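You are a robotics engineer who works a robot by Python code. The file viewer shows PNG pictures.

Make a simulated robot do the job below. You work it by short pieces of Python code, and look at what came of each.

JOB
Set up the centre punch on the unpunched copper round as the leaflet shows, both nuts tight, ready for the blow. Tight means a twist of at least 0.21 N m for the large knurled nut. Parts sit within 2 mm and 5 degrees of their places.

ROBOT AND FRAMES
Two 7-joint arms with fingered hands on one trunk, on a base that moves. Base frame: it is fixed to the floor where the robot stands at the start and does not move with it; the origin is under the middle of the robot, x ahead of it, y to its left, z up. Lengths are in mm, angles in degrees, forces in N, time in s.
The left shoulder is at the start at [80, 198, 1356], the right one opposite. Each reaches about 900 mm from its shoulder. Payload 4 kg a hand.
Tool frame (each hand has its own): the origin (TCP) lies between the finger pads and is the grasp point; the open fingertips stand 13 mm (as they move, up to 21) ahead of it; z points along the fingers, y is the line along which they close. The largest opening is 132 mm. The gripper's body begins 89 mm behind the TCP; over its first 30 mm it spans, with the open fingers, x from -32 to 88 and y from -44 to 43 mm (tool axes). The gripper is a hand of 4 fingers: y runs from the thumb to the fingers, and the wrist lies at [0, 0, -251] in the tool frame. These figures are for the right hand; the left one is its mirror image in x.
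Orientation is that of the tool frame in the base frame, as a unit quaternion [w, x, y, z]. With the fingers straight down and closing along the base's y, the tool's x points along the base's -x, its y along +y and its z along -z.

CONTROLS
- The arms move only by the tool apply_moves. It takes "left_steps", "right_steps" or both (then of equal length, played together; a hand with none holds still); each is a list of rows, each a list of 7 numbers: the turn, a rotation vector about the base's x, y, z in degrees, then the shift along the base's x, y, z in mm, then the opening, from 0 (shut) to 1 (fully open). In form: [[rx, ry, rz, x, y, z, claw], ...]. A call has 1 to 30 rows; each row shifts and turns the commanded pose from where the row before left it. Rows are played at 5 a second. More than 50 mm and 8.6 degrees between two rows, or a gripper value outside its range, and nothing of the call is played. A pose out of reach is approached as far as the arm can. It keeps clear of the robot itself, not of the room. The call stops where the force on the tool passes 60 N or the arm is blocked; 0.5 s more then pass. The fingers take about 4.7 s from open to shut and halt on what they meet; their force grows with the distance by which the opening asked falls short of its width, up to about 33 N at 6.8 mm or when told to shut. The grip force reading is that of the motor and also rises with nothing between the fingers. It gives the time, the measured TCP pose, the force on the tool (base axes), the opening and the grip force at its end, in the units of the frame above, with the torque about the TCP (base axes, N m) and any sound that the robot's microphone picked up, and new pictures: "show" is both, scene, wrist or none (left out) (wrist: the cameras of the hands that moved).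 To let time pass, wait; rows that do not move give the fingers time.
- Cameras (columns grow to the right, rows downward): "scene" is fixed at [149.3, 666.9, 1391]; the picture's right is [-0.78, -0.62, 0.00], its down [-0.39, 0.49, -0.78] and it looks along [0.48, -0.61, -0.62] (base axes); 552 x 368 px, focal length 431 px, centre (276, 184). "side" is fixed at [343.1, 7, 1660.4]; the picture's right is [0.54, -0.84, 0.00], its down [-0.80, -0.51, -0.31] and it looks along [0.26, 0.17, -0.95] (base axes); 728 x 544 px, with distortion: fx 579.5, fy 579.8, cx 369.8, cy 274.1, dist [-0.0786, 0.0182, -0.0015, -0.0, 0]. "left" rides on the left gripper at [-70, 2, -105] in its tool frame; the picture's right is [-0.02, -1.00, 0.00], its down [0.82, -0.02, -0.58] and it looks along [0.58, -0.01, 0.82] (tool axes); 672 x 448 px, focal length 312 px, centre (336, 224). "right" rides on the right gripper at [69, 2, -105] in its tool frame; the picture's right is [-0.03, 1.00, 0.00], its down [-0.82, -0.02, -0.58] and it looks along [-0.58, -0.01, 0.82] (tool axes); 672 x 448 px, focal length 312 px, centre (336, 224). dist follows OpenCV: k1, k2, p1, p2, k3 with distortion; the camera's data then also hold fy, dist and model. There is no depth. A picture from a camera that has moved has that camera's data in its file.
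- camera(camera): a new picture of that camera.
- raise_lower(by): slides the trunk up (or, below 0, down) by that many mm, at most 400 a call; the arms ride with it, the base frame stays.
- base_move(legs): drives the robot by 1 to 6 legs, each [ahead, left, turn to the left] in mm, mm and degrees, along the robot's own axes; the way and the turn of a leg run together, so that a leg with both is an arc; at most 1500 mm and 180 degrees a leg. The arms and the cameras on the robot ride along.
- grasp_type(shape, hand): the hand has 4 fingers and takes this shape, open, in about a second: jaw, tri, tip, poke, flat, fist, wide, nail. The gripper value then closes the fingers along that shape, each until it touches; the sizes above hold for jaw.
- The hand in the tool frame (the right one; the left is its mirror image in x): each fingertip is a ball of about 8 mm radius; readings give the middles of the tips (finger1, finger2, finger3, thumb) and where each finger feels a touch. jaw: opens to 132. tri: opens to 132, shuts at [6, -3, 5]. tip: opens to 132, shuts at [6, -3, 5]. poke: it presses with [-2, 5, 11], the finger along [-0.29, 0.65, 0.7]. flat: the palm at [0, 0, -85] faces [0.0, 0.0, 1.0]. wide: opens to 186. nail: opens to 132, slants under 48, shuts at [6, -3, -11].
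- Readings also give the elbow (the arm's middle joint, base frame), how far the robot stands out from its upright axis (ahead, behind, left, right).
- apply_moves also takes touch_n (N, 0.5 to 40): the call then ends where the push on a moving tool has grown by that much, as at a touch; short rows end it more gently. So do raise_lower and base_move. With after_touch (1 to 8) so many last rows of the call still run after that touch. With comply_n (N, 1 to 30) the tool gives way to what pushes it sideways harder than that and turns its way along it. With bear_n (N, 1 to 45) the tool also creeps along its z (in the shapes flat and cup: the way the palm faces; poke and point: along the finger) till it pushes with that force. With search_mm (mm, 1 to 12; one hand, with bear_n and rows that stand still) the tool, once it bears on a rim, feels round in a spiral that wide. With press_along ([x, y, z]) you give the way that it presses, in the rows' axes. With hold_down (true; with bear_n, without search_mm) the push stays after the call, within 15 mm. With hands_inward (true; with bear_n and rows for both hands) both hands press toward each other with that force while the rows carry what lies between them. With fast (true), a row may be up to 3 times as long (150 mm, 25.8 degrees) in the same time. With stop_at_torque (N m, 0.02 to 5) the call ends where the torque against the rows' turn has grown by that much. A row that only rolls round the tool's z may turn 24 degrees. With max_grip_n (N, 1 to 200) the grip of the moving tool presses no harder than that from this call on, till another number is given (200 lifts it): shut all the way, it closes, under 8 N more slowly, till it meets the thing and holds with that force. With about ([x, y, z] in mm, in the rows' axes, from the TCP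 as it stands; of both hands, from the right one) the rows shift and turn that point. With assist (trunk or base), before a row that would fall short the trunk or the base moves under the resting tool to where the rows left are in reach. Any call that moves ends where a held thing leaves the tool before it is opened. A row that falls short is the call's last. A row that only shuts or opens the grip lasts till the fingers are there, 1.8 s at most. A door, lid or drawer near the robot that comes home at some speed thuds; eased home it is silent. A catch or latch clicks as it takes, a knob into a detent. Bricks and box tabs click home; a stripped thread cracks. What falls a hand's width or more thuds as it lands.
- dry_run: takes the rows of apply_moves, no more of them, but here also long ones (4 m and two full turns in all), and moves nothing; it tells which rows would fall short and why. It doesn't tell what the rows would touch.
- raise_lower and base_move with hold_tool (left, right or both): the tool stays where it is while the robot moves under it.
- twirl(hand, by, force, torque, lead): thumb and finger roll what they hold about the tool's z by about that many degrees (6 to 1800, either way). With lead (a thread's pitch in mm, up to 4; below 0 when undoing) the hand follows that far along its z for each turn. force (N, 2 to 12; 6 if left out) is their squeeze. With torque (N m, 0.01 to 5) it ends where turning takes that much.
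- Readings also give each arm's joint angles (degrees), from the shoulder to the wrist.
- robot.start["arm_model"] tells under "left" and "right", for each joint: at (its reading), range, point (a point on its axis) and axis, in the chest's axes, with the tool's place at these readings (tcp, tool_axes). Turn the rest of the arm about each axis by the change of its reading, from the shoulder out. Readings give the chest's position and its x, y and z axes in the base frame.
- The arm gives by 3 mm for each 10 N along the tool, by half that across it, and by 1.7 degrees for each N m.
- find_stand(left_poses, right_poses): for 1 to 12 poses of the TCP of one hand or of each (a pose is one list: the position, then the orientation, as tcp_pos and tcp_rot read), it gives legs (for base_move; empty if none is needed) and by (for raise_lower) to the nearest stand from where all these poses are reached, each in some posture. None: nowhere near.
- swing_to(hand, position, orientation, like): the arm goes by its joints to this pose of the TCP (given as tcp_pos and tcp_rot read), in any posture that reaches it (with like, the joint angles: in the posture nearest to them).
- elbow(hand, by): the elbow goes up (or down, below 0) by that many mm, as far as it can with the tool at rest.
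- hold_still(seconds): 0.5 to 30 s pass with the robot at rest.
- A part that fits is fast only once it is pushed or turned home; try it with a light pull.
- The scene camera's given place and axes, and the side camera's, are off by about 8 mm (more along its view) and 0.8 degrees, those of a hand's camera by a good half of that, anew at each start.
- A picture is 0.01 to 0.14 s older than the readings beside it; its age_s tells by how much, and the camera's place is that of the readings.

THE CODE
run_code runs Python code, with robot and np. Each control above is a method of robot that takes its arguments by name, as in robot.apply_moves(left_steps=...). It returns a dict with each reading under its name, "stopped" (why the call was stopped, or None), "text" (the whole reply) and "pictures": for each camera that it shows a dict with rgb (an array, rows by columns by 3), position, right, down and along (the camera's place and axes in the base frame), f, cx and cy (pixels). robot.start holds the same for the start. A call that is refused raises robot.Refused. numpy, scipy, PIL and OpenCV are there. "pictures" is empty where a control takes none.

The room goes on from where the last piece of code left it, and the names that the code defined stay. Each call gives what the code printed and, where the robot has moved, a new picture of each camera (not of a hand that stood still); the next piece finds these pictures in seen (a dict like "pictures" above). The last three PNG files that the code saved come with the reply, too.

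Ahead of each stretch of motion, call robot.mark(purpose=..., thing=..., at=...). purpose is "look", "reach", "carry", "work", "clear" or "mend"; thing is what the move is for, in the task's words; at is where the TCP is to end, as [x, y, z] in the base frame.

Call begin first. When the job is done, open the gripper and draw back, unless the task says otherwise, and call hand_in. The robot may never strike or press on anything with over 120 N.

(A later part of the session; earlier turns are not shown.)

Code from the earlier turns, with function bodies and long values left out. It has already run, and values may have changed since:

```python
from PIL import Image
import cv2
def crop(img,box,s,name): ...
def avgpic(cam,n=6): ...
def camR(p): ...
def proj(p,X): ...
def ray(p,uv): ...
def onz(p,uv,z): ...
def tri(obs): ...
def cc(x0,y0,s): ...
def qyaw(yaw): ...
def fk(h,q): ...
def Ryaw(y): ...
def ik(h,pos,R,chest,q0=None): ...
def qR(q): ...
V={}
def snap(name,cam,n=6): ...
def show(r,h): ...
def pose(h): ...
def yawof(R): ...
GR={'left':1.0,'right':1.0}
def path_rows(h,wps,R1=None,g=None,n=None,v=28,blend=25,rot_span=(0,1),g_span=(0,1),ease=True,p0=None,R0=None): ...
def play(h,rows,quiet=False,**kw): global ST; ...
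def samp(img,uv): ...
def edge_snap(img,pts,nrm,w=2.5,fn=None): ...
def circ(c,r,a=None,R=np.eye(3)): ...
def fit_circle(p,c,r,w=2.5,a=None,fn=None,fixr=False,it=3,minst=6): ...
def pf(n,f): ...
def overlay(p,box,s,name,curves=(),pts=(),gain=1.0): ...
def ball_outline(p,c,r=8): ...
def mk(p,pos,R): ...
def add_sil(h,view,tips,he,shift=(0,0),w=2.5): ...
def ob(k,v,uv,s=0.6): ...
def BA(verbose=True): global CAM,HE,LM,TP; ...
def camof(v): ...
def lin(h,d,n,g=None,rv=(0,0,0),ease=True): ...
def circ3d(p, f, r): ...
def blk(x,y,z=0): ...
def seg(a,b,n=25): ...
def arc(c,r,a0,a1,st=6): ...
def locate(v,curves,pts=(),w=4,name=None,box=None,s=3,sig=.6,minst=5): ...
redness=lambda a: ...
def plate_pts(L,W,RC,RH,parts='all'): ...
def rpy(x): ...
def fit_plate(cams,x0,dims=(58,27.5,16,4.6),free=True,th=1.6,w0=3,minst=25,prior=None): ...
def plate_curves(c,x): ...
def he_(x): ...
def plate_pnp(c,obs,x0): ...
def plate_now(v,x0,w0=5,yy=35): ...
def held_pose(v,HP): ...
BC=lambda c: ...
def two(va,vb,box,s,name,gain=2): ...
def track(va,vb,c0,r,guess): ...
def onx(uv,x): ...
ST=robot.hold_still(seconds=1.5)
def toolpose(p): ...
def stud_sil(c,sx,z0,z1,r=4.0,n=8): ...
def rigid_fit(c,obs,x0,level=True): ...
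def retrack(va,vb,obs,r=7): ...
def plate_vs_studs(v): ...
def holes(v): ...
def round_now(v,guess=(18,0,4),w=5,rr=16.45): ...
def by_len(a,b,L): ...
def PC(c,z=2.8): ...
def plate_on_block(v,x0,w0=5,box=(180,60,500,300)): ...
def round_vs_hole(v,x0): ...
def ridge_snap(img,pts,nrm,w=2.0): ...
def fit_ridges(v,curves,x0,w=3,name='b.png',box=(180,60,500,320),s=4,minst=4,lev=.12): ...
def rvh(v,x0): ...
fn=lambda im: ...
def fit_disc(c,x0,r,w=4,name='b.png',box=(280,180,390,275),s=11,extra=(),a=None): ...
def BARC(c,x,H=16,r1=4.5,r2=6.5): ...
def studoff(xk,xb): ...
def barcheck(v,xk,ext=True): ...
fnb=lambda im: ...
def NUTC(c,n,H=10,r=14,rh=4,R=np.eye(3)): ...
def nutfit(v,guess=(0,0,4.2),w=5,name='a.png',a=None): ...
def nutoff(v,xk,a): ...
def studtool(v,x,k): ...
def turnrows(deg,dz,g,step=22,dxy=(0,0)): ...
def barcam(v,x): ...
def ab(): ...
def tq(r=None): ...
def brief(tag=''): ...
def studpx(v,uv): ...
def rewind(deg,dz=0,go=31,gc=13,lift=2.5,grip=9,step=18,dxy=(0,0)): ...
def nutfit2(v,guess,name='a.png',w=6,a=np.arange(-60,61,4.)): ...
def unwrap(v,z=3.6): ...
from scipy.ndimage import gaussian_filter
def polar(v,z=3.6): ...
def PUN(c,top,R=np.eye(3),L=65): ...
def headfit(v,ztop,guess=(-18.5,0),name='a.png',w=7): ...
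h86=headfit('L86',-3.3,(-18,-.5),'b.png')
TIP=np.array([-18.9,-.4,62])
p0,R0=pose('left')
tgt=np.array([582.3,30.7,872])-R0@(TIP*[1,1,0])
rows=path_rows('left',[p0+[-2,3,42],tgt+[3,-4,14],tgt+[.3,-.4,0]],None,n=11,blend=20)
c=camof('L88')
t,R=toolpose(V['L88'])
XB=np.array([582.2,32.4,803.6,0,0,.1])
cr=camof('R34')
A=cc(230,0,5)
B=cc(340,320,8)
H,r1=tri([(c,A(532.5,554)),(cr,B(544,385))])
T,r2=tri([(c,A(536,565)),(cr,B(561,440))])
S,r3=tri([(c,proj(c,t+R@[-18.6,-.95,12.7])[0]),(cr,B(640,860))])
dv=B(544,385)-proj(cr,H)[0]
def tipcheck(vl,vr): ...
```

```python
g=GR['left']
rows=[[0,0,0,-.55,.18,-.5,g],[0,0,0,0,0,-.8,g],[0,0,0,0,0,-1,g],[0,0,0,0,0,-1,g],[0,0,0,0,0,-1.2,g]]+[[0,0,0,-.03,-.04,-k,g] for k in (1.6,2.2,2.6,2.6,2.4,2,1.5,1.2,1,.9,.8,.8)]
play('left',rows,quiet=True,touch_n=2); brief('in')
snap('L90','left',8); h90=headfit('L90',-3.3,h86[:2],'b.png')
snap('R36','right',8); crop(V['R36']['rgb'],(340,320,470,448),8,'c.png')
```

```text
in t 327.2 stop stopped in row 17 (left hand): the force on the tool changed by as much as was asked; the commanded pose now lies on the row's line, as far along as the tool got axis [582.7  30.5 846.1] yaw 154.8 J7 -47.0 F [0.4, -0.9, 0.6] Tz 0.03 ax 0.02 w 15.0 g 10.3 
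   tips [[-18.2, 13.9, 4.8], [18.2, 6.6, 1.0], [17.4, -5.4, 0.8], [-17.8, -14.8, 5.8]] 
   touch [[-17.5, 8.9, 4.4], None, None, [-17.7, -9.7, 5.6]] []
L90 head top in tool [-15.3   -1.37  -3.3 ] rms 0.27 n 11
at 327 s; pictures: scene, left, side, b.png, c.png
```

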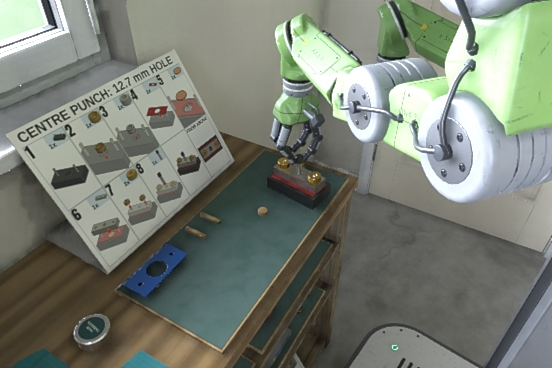

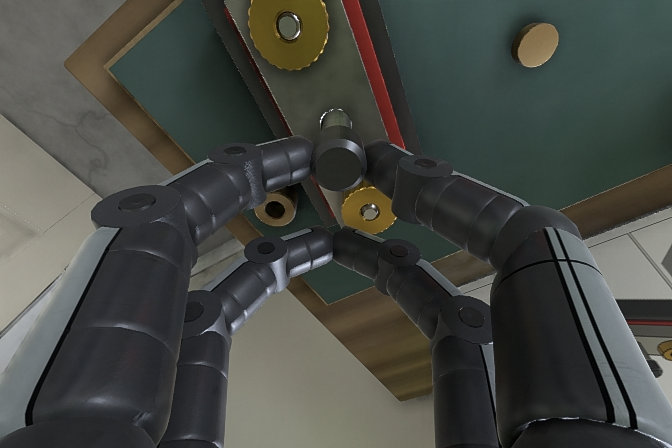

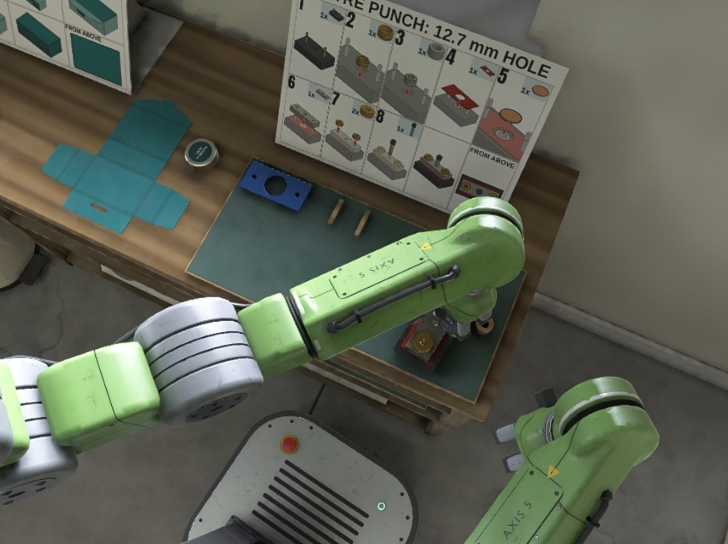

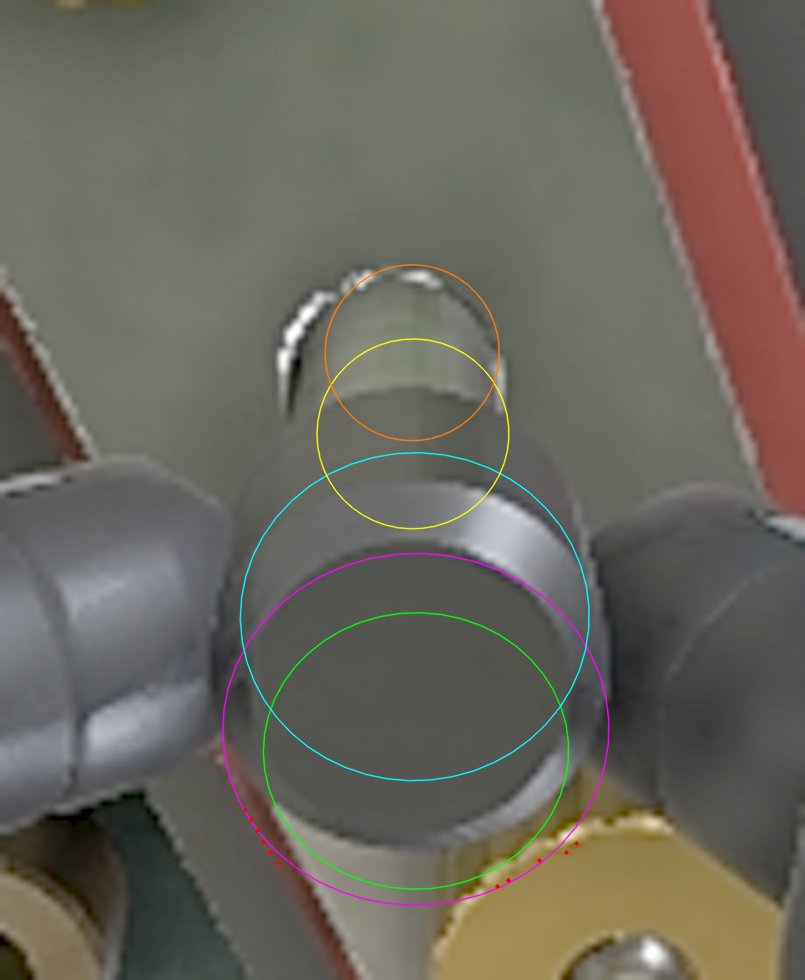

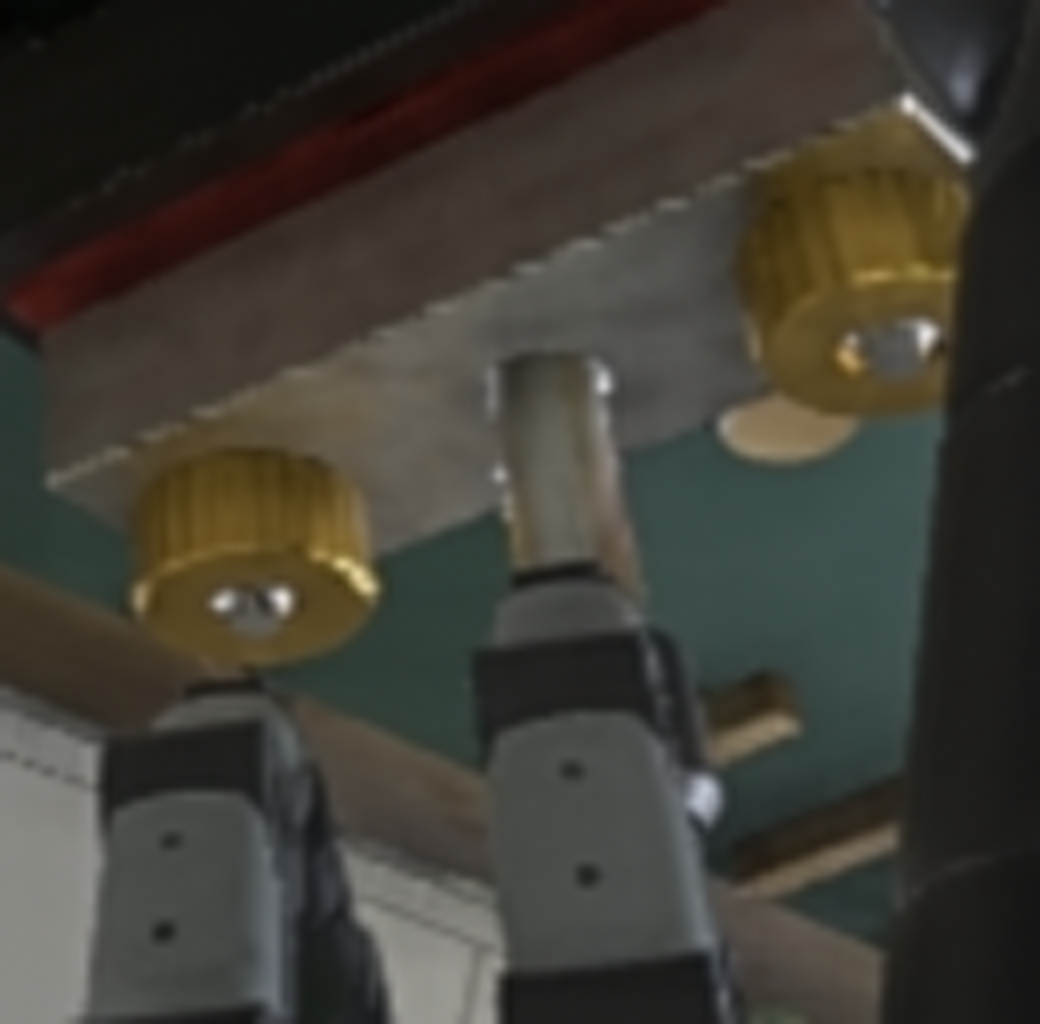

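```python
p0,R0=pose('left'); end=np.array([560,140,950.])
robot.mark(purpose='clear',thing='centre punch',at=[float(v) for v in end])
play('left',[[0,0,0,0,0,0,k/132] for k in (12,20,28)],quiet=True); brief('open')
assert ST['left_grasp_force']<1 and not ST.get('left_touch')
p0,R0=pose('left')
play('left',path_rows('left',[p0+[0,0,62],end],None,g=60/132,n=12,blend=28,g_span=(0,.8)),quiet=True); brief('clear')
snap('L91','left',8); snap('R37','right',10); crop(V['R37']['rgb'],(280,290,480,448),6,'a.png')
p=snap('side9','side',10); crop(p['rgb'],(380,265,510,385),8,'b.png')
p=snap('scene9','scene',10); crop(p['rgb'],(250,130,350,220),10,'c.png')
```

```text
open t 328.9 stop None axis [581.9  30.9 845.4] yaw 154.8 J7 -47.0 F [-0.9, -0.1, 0.4] Tz -0.01 ax -0.02 w 28.5 g 0.0 
   tips [[-18.6, 21.2, 4.8], [18.2, 21.4, 5.0], [17.9, -21.4, 5.0], [-17.5, -21.6, 4.9]] 
   touch None []
clear t 331.8 stop None axis [544.2 146.5 951.1] yaw 154.8 J7 -43.5 F [0.2, 0.4, -0.5] Tz 0.02 ax 0.03 w 59.9 g 0.0 
   tips [[-18.2, 36.5, 4.6], [18.2, 37.6, 5.9], [17.4, -38.6, 4.9], [-18.5, -37.1, 5.3]] 
   touch None []
at 332 s; pictures: scene, left, side, a.png, b.png, c.png
```

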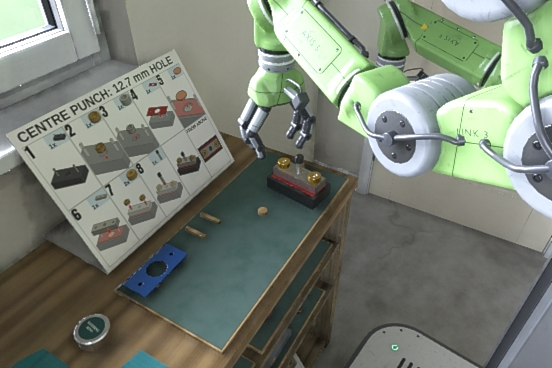

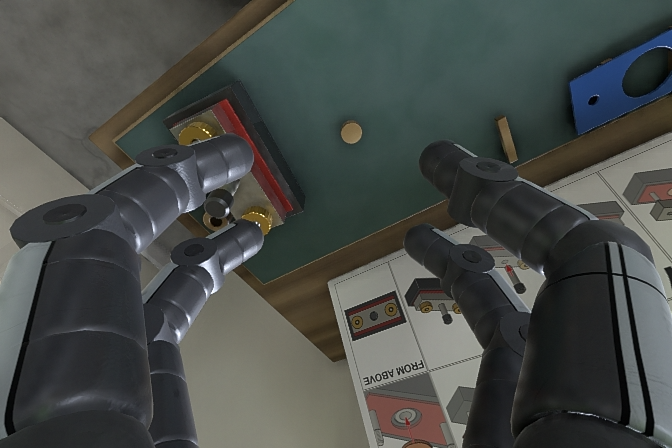

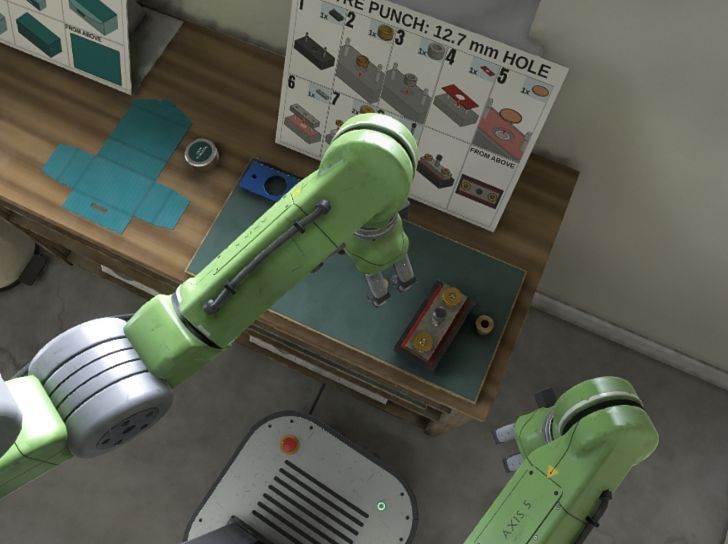

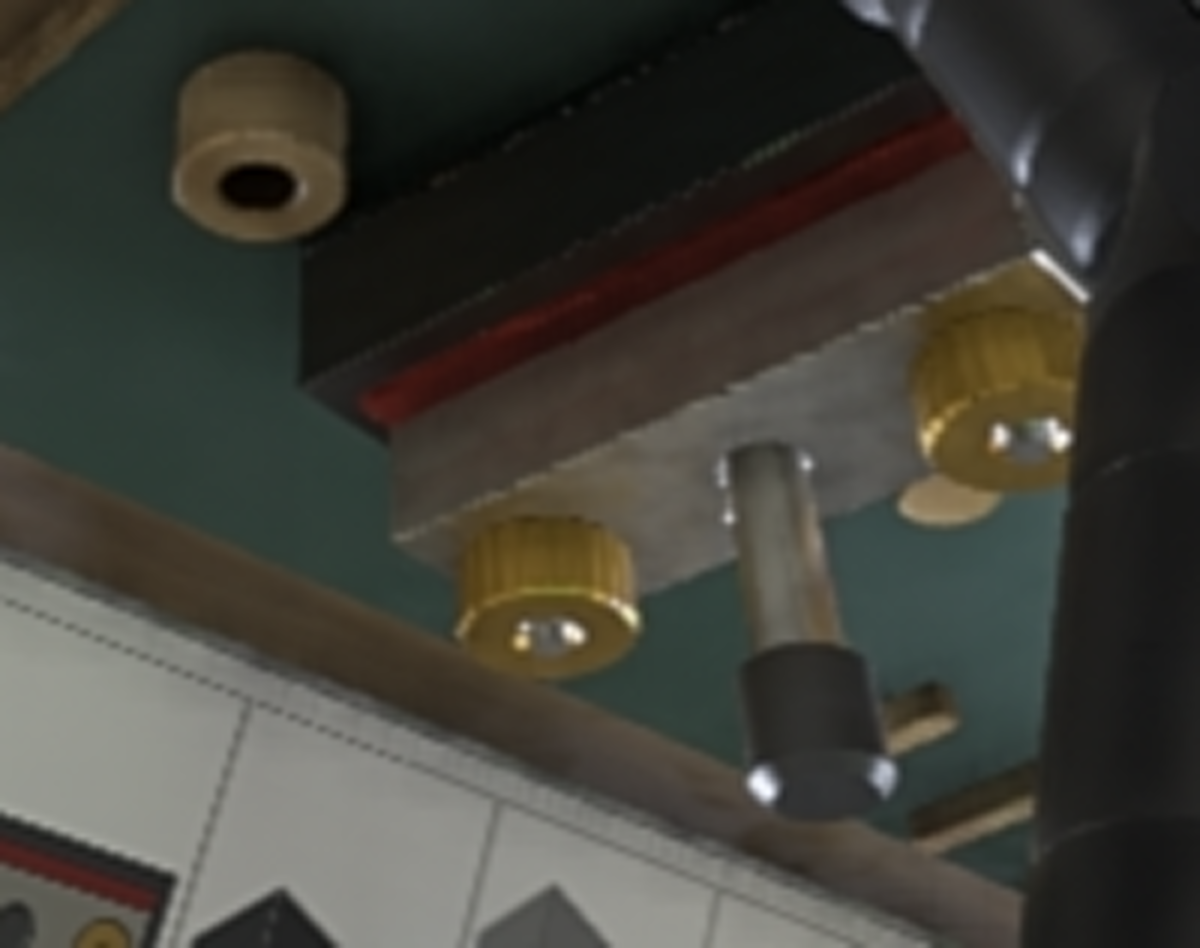

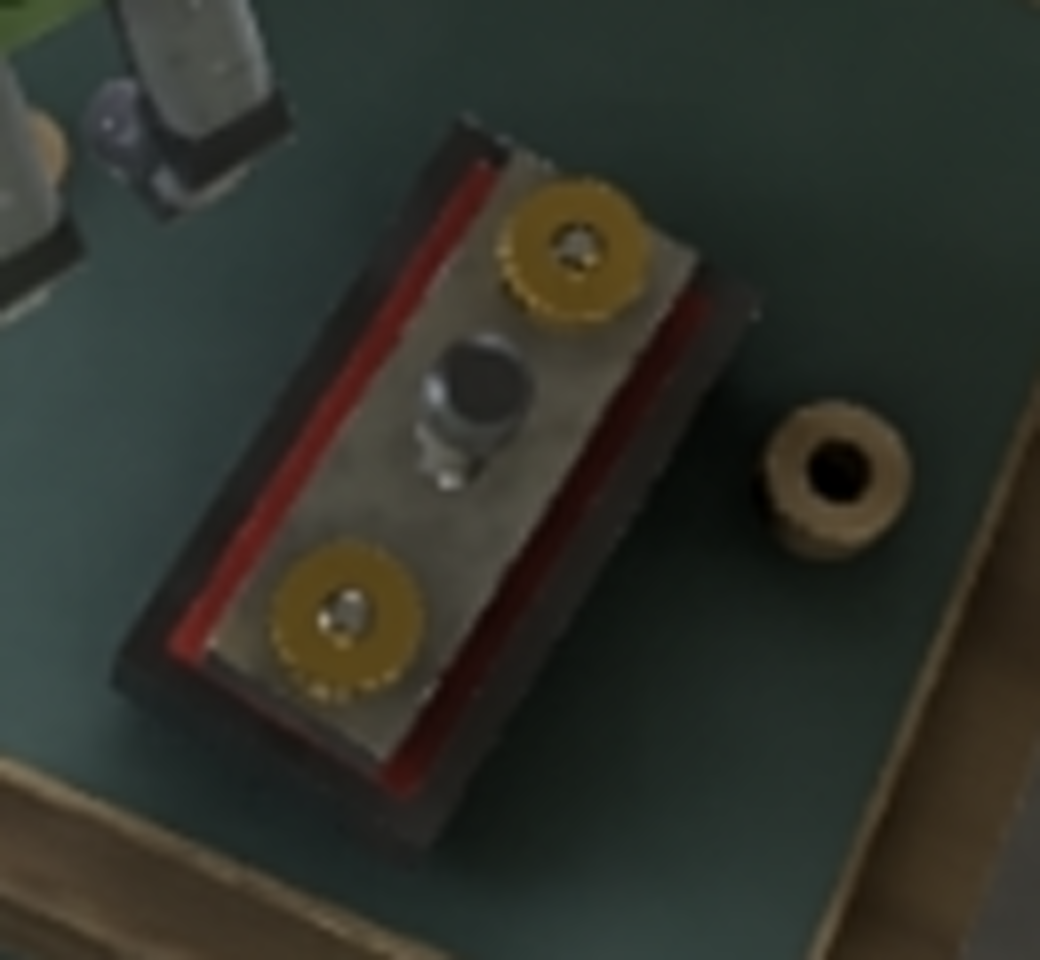

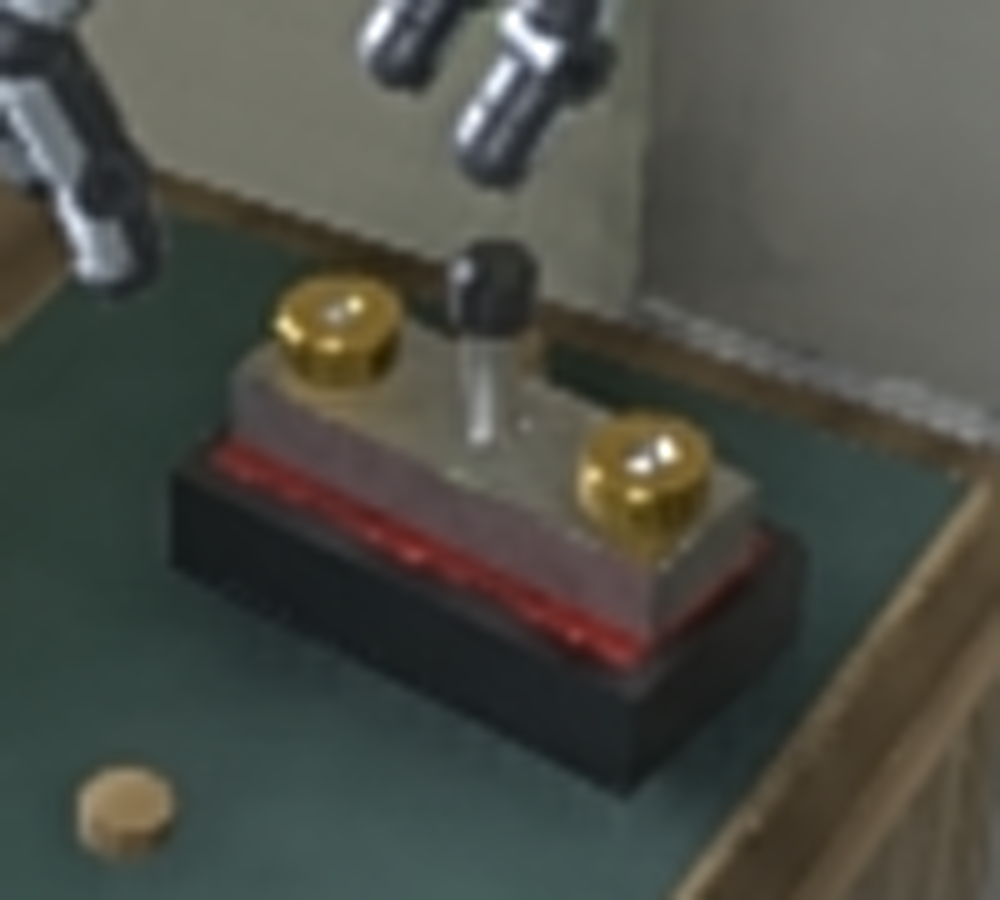

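```python
def nutworld(v,xy,a,z=815.3):
    c=camof(v); f=fit_circle(c,[xy[0],xy[1],z],13.8,w=5,a=a,fn=fnb); return c,f
def phase(v,xy,a0,a1):
    c,f=nutworld(v,xy,np.arange(a0,a1,3.)); a=np.arange(a0,a1,.75)
    uv=proj(c,circ(f['c'],f['r'],a)); n=proj(c,circ(f['c'],f['r']+1,a))-uv; n/=np.linalg.norm(n,axis=1)[:,None]
    ts=np.arange(-.5,2.6,.25); s=np.array([-fnb(samp(c['rgb'],p+np.outer(ts,k))).mean() for p,k in zip(uv,n)])
    s=s-gaussian_filter(s,14,mode='nearest'); z=np.sum(s*np.hanning(len(s))*np.exp(1j*24*np.radians(a))); print(v,'centre',f['c'][:2],'r %.2f'%f['r'],'ridge phase %.1f'%(np.degrees(np.angle(z))/24%15),'amp %.1f'%(abs(z)/len(a)*4)); return f['c']
print('near nut')
for v,a0,a1 in (('L75',35,145),('L76',-45,60),('L77',-45,60),('L78',-70,40),('L79',-85,25),('L80',-95,35),('L88',-120,70),('L89',-120,70),('L90',-120,70)): phase(v,(540.3,32),a0,a1)
print('far nut')
for v,a0,a1 in (('L62',10,115),('L63',-25,85),('L81',-70,70),('L82',-55,55),('L83',-80,28),('L84',-30,100),('L85',-30,100),('L86',-30,100),('L87',-30,100)): phase(v,(624.3,32),a0,a1)
KK=[seg((0,19.7,0),(54,19.7,0),30),seg((0,-19.7,0),(20,-19.7,0),15),arc([0,0,0],6.9,-130,70,8)]
x=fit_ridges('L83',KK,[582,32.5,803.5,0,0,0],w=4,box=(200,0,450,210),s=5,lev=.03); c,f=nutworld('L83',(624.3,32),np.arange(-80,28,3.),x[2]+11.5); print('bar hole - nut',rpy(x[3:])@[42,0,0]+x[:3]-f['c'],f['r'])
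```

```text
near nut
L75 centre [541.8   33.45] r 13.45 ridge phase 14.3 amp 1.7
L76 centre [541.37  31.64] r 13.13 ridge phase 2.0 amp 4.9
L77 centre [541.49  31.45] r 13.67 ridge phase 1.5 amp 5.8
L78 centre [540.76  31.68] r 13.65 ridge phase 0.7 amp 1.4
L79 centre [541.04  32.23] r 13.73 ridge phase 2.5 amp 2.6
L80 centre [540.21  31.98] r 13.87 ridge phase 3.6 amp 1.5
L88 centre [540.55  32.57] r 14.06 ridge phase 2.7 amp 5.9
L89 centre [540.62  32.31] r 14.04 ridge phase 2.7 amp 6.8
L90 centre [540.33  31.74] r 14.05 ridge phase 2.7 amp 7.3
far nut
L62 centre [625.09  32.87] r 13.71 ridge phase 14.0 amp 1.2
L63 centre [625.93  32.36] r 13.78 ridge phase 4.7 amp 4.4
L81 centre [624.56  31.93] r 13.59 ridge phase 6.2 amp 6.2
L82 centre [624.29  31.92] r 13.73 ridge phase 6.3 amp 3.3
L83 centre [624.89  31.71] r 13.89 ridge phase 4.8 amp 2.2
L84 centre [624.28  32.11] r 14.09 ridge phase 5.3 amp 3.1
L85 centre [625.16  31.47] r 13.89 ridge phase 6.4 amp 2.5
L86 centre [625.08  31.48] r 13.91 ridge phase 6.5 amp 2.7
L87 centre [624.66  31.34] r 13.86 ridge phase 4.8 amp 2.9
L83 fit [582.47  32.45 804.36   0.     0.    -0.35] n 62 med px 0.13
bar hole - nut [ -0.21   0.38 -11.5 ] 13.814141390819834
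at 332 s; pictures: b.png
```

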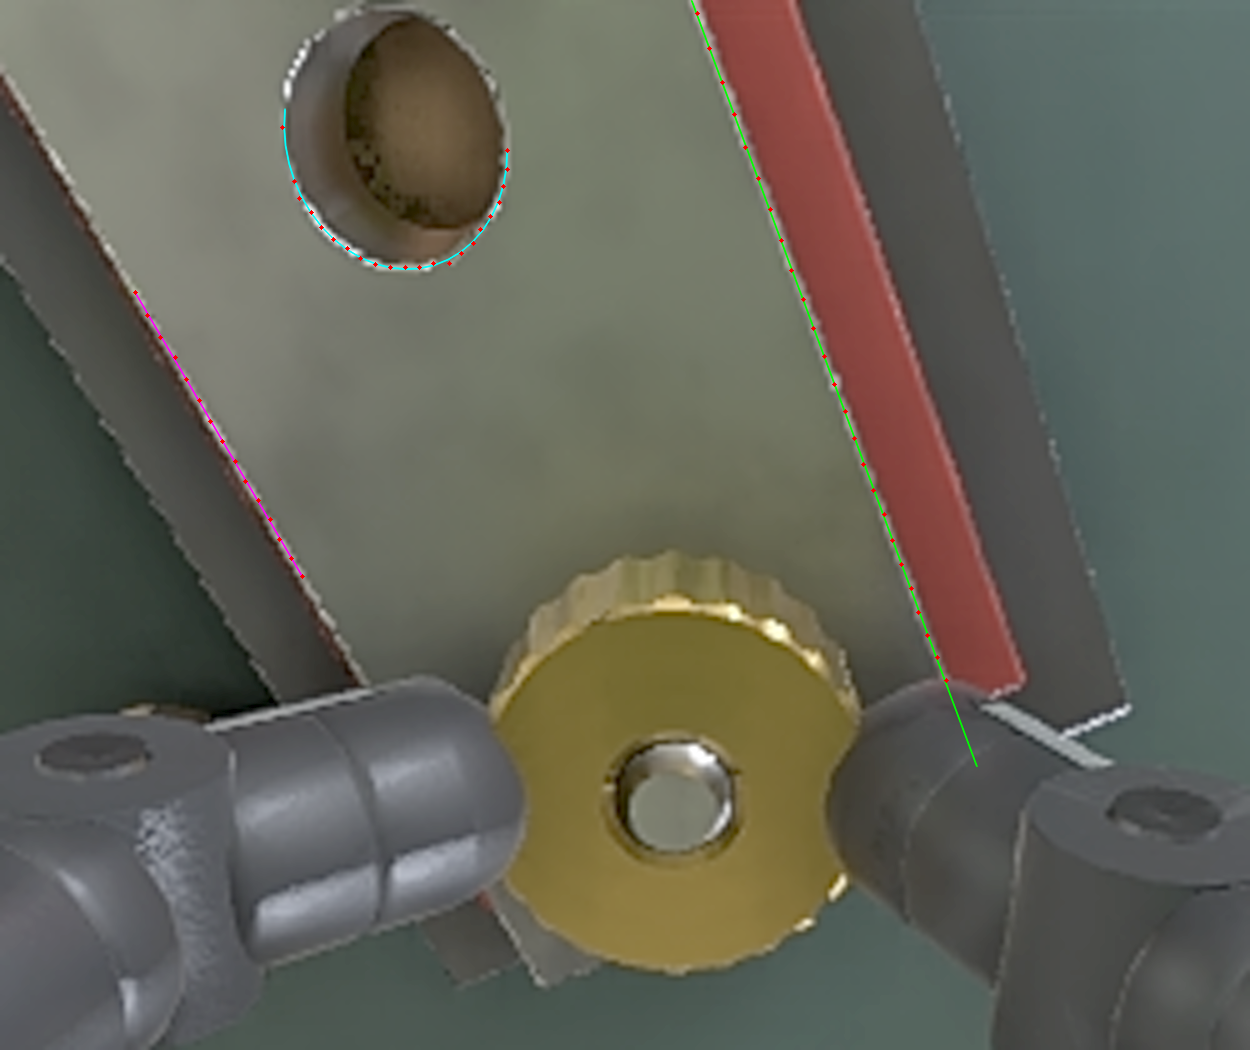

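```python
for v in ('L88','L90'):
    KK=[seg((-52,19.7,0),(18,19.7,0),30),seg((-52,-19.7,0),(-2,-19.7,0),25),arc([0,0,0],6.85,150,250,6)]+([seg((-57.7,-19,0),(-57.7,-16,0),6)] if v=='L88' else [])
    x=fit_ridges(v,KK,[582.2,32.3,803.8,0,0,0],w=3,name=None,lev=.03); c=camof(v)
    f1=fit_circle(c,[540.4,32,x[2]+11.3],14,w=4,a=np.arange(-120,70,3.),fn=fnb); f2=fit_circle(c,[624.4,32,x[2]+11.3],14,w=4,a=np.arange(-110,-70,3.).tolist()+np.arange(0,60,3.).tolist(),fn=fnb,fixr=True)
    print(' near hole - nut',(rpy(x[3:])@[-42,0,0]+x[:3]-f1['c'])[:2],' far',(rpy(x[3:])@[42,0,0]+x[:3]-f2['c'])[:2])
c=camof('L84'); x=fit_ridges('L84',[seg((22,-19.7,0),(56,-19.7,0),25),seg((57.7,-18,0),(57.7,-8,0),12),seg((57.7,17,0),(57.7,19,0),4),seg((38,19.7,0),(56,19.7,0),12)],[582.2,32,803.8,0,0,0],w=4,box=(360,0,600,150),s=5,lev=.03)
f=fit_circle(c,[624.4,32,x[2]+11.3],14,w=4,a=np.arange(-30,100,3.),fn=fnb); print(' far hole - nut',(rpy(x[3:])@[42,0,0]+x[:3]-f['c'])[:2],f['r'])
ims=[cv2.resize(np.ascontiguousarray(V[v]['rgb'][320:410,320:470]),None,fx=4,fy=4,interpolation=cv2.INTER_CUBIC) for v in ('R25','R30','R31','R32','R34','R37')]
Image.fromarray((255*(np.concatenate([np.concatenate(ims[i:i+2],1) for i in (0,2,4)])/255.)**.7).astype(np.uint8)).save('a.png')
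cr=camof('R37'); B=cc(280,290,6)
def zon(c,u,xy):
    o,d=ray(c,u); k=((np.array(xy)-o[:2])@d[:2])/(d[:2]@d[:2]); return o+k*d
print('punch top',zon(cr,B(826,795),H[:2]),'hole',zon(cr,B(767,468),H[:2]))
```

```text
L88 fit [581.89  32.56 804.05   0.     0.    -0.4 ] n 71 med px 0.10
 near hole - nut [-0.66  0.27]  far [-0.4   0.11]
L90 fit [581.7   31.61 804.06   0.     0.    -0.33] n 65 med px 0.12
 near hole - nut [-0.63  0.11]  far [-0.26 -0.12]
L84 fit [581.59  32.67 804.88  -0.     0.    -0.63] n 37 med px 0.08
 far hole - nut [-0.41  0.46] 13.982304623542849
punch top [581.89  32.51 850.8 ] hole [581.63  32.65 805.07]
at 332 s; pictures: b.png, a.png
```

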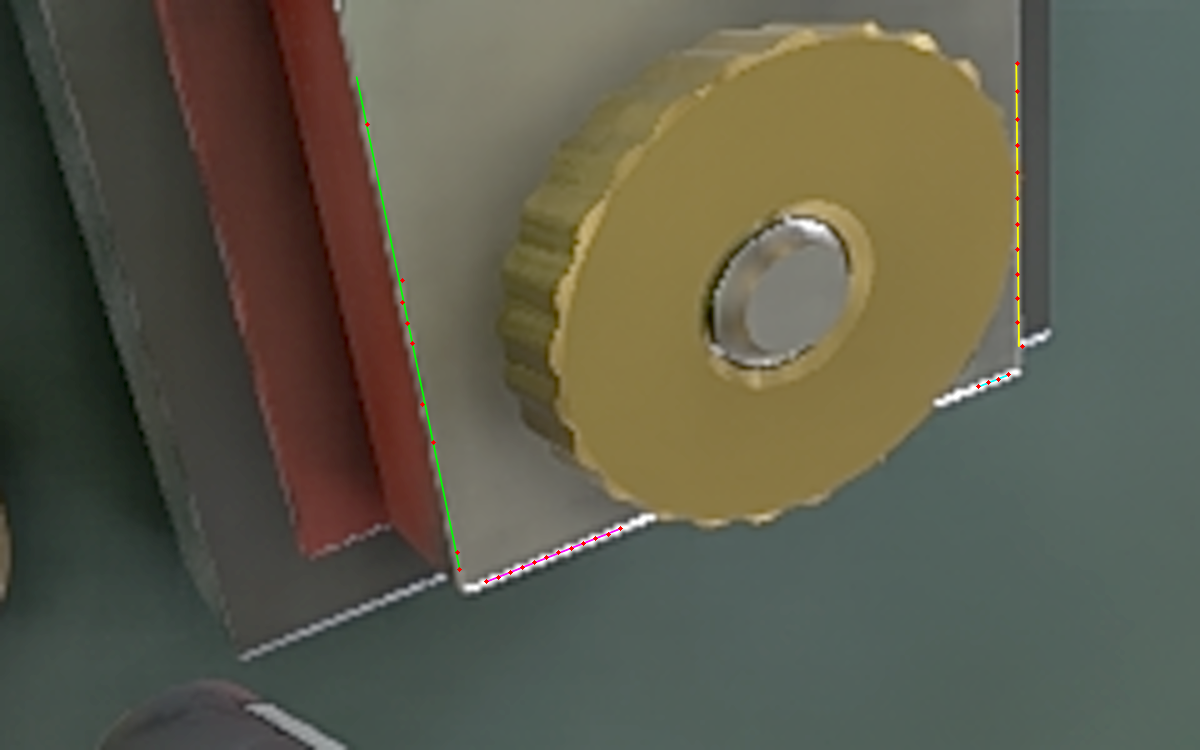

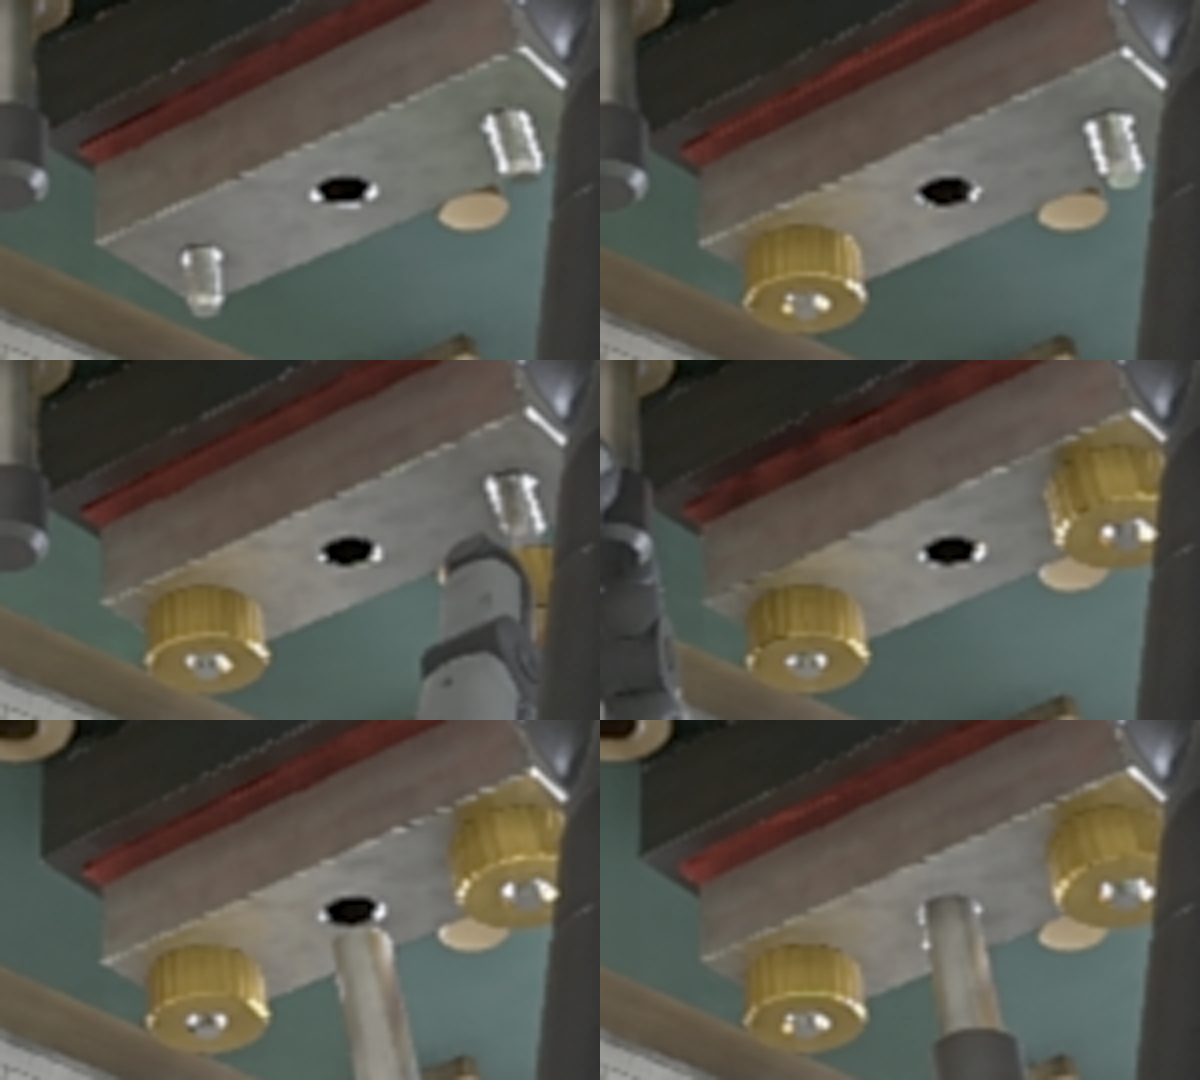

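Request:
hand_in()

```text
Handed in.
```

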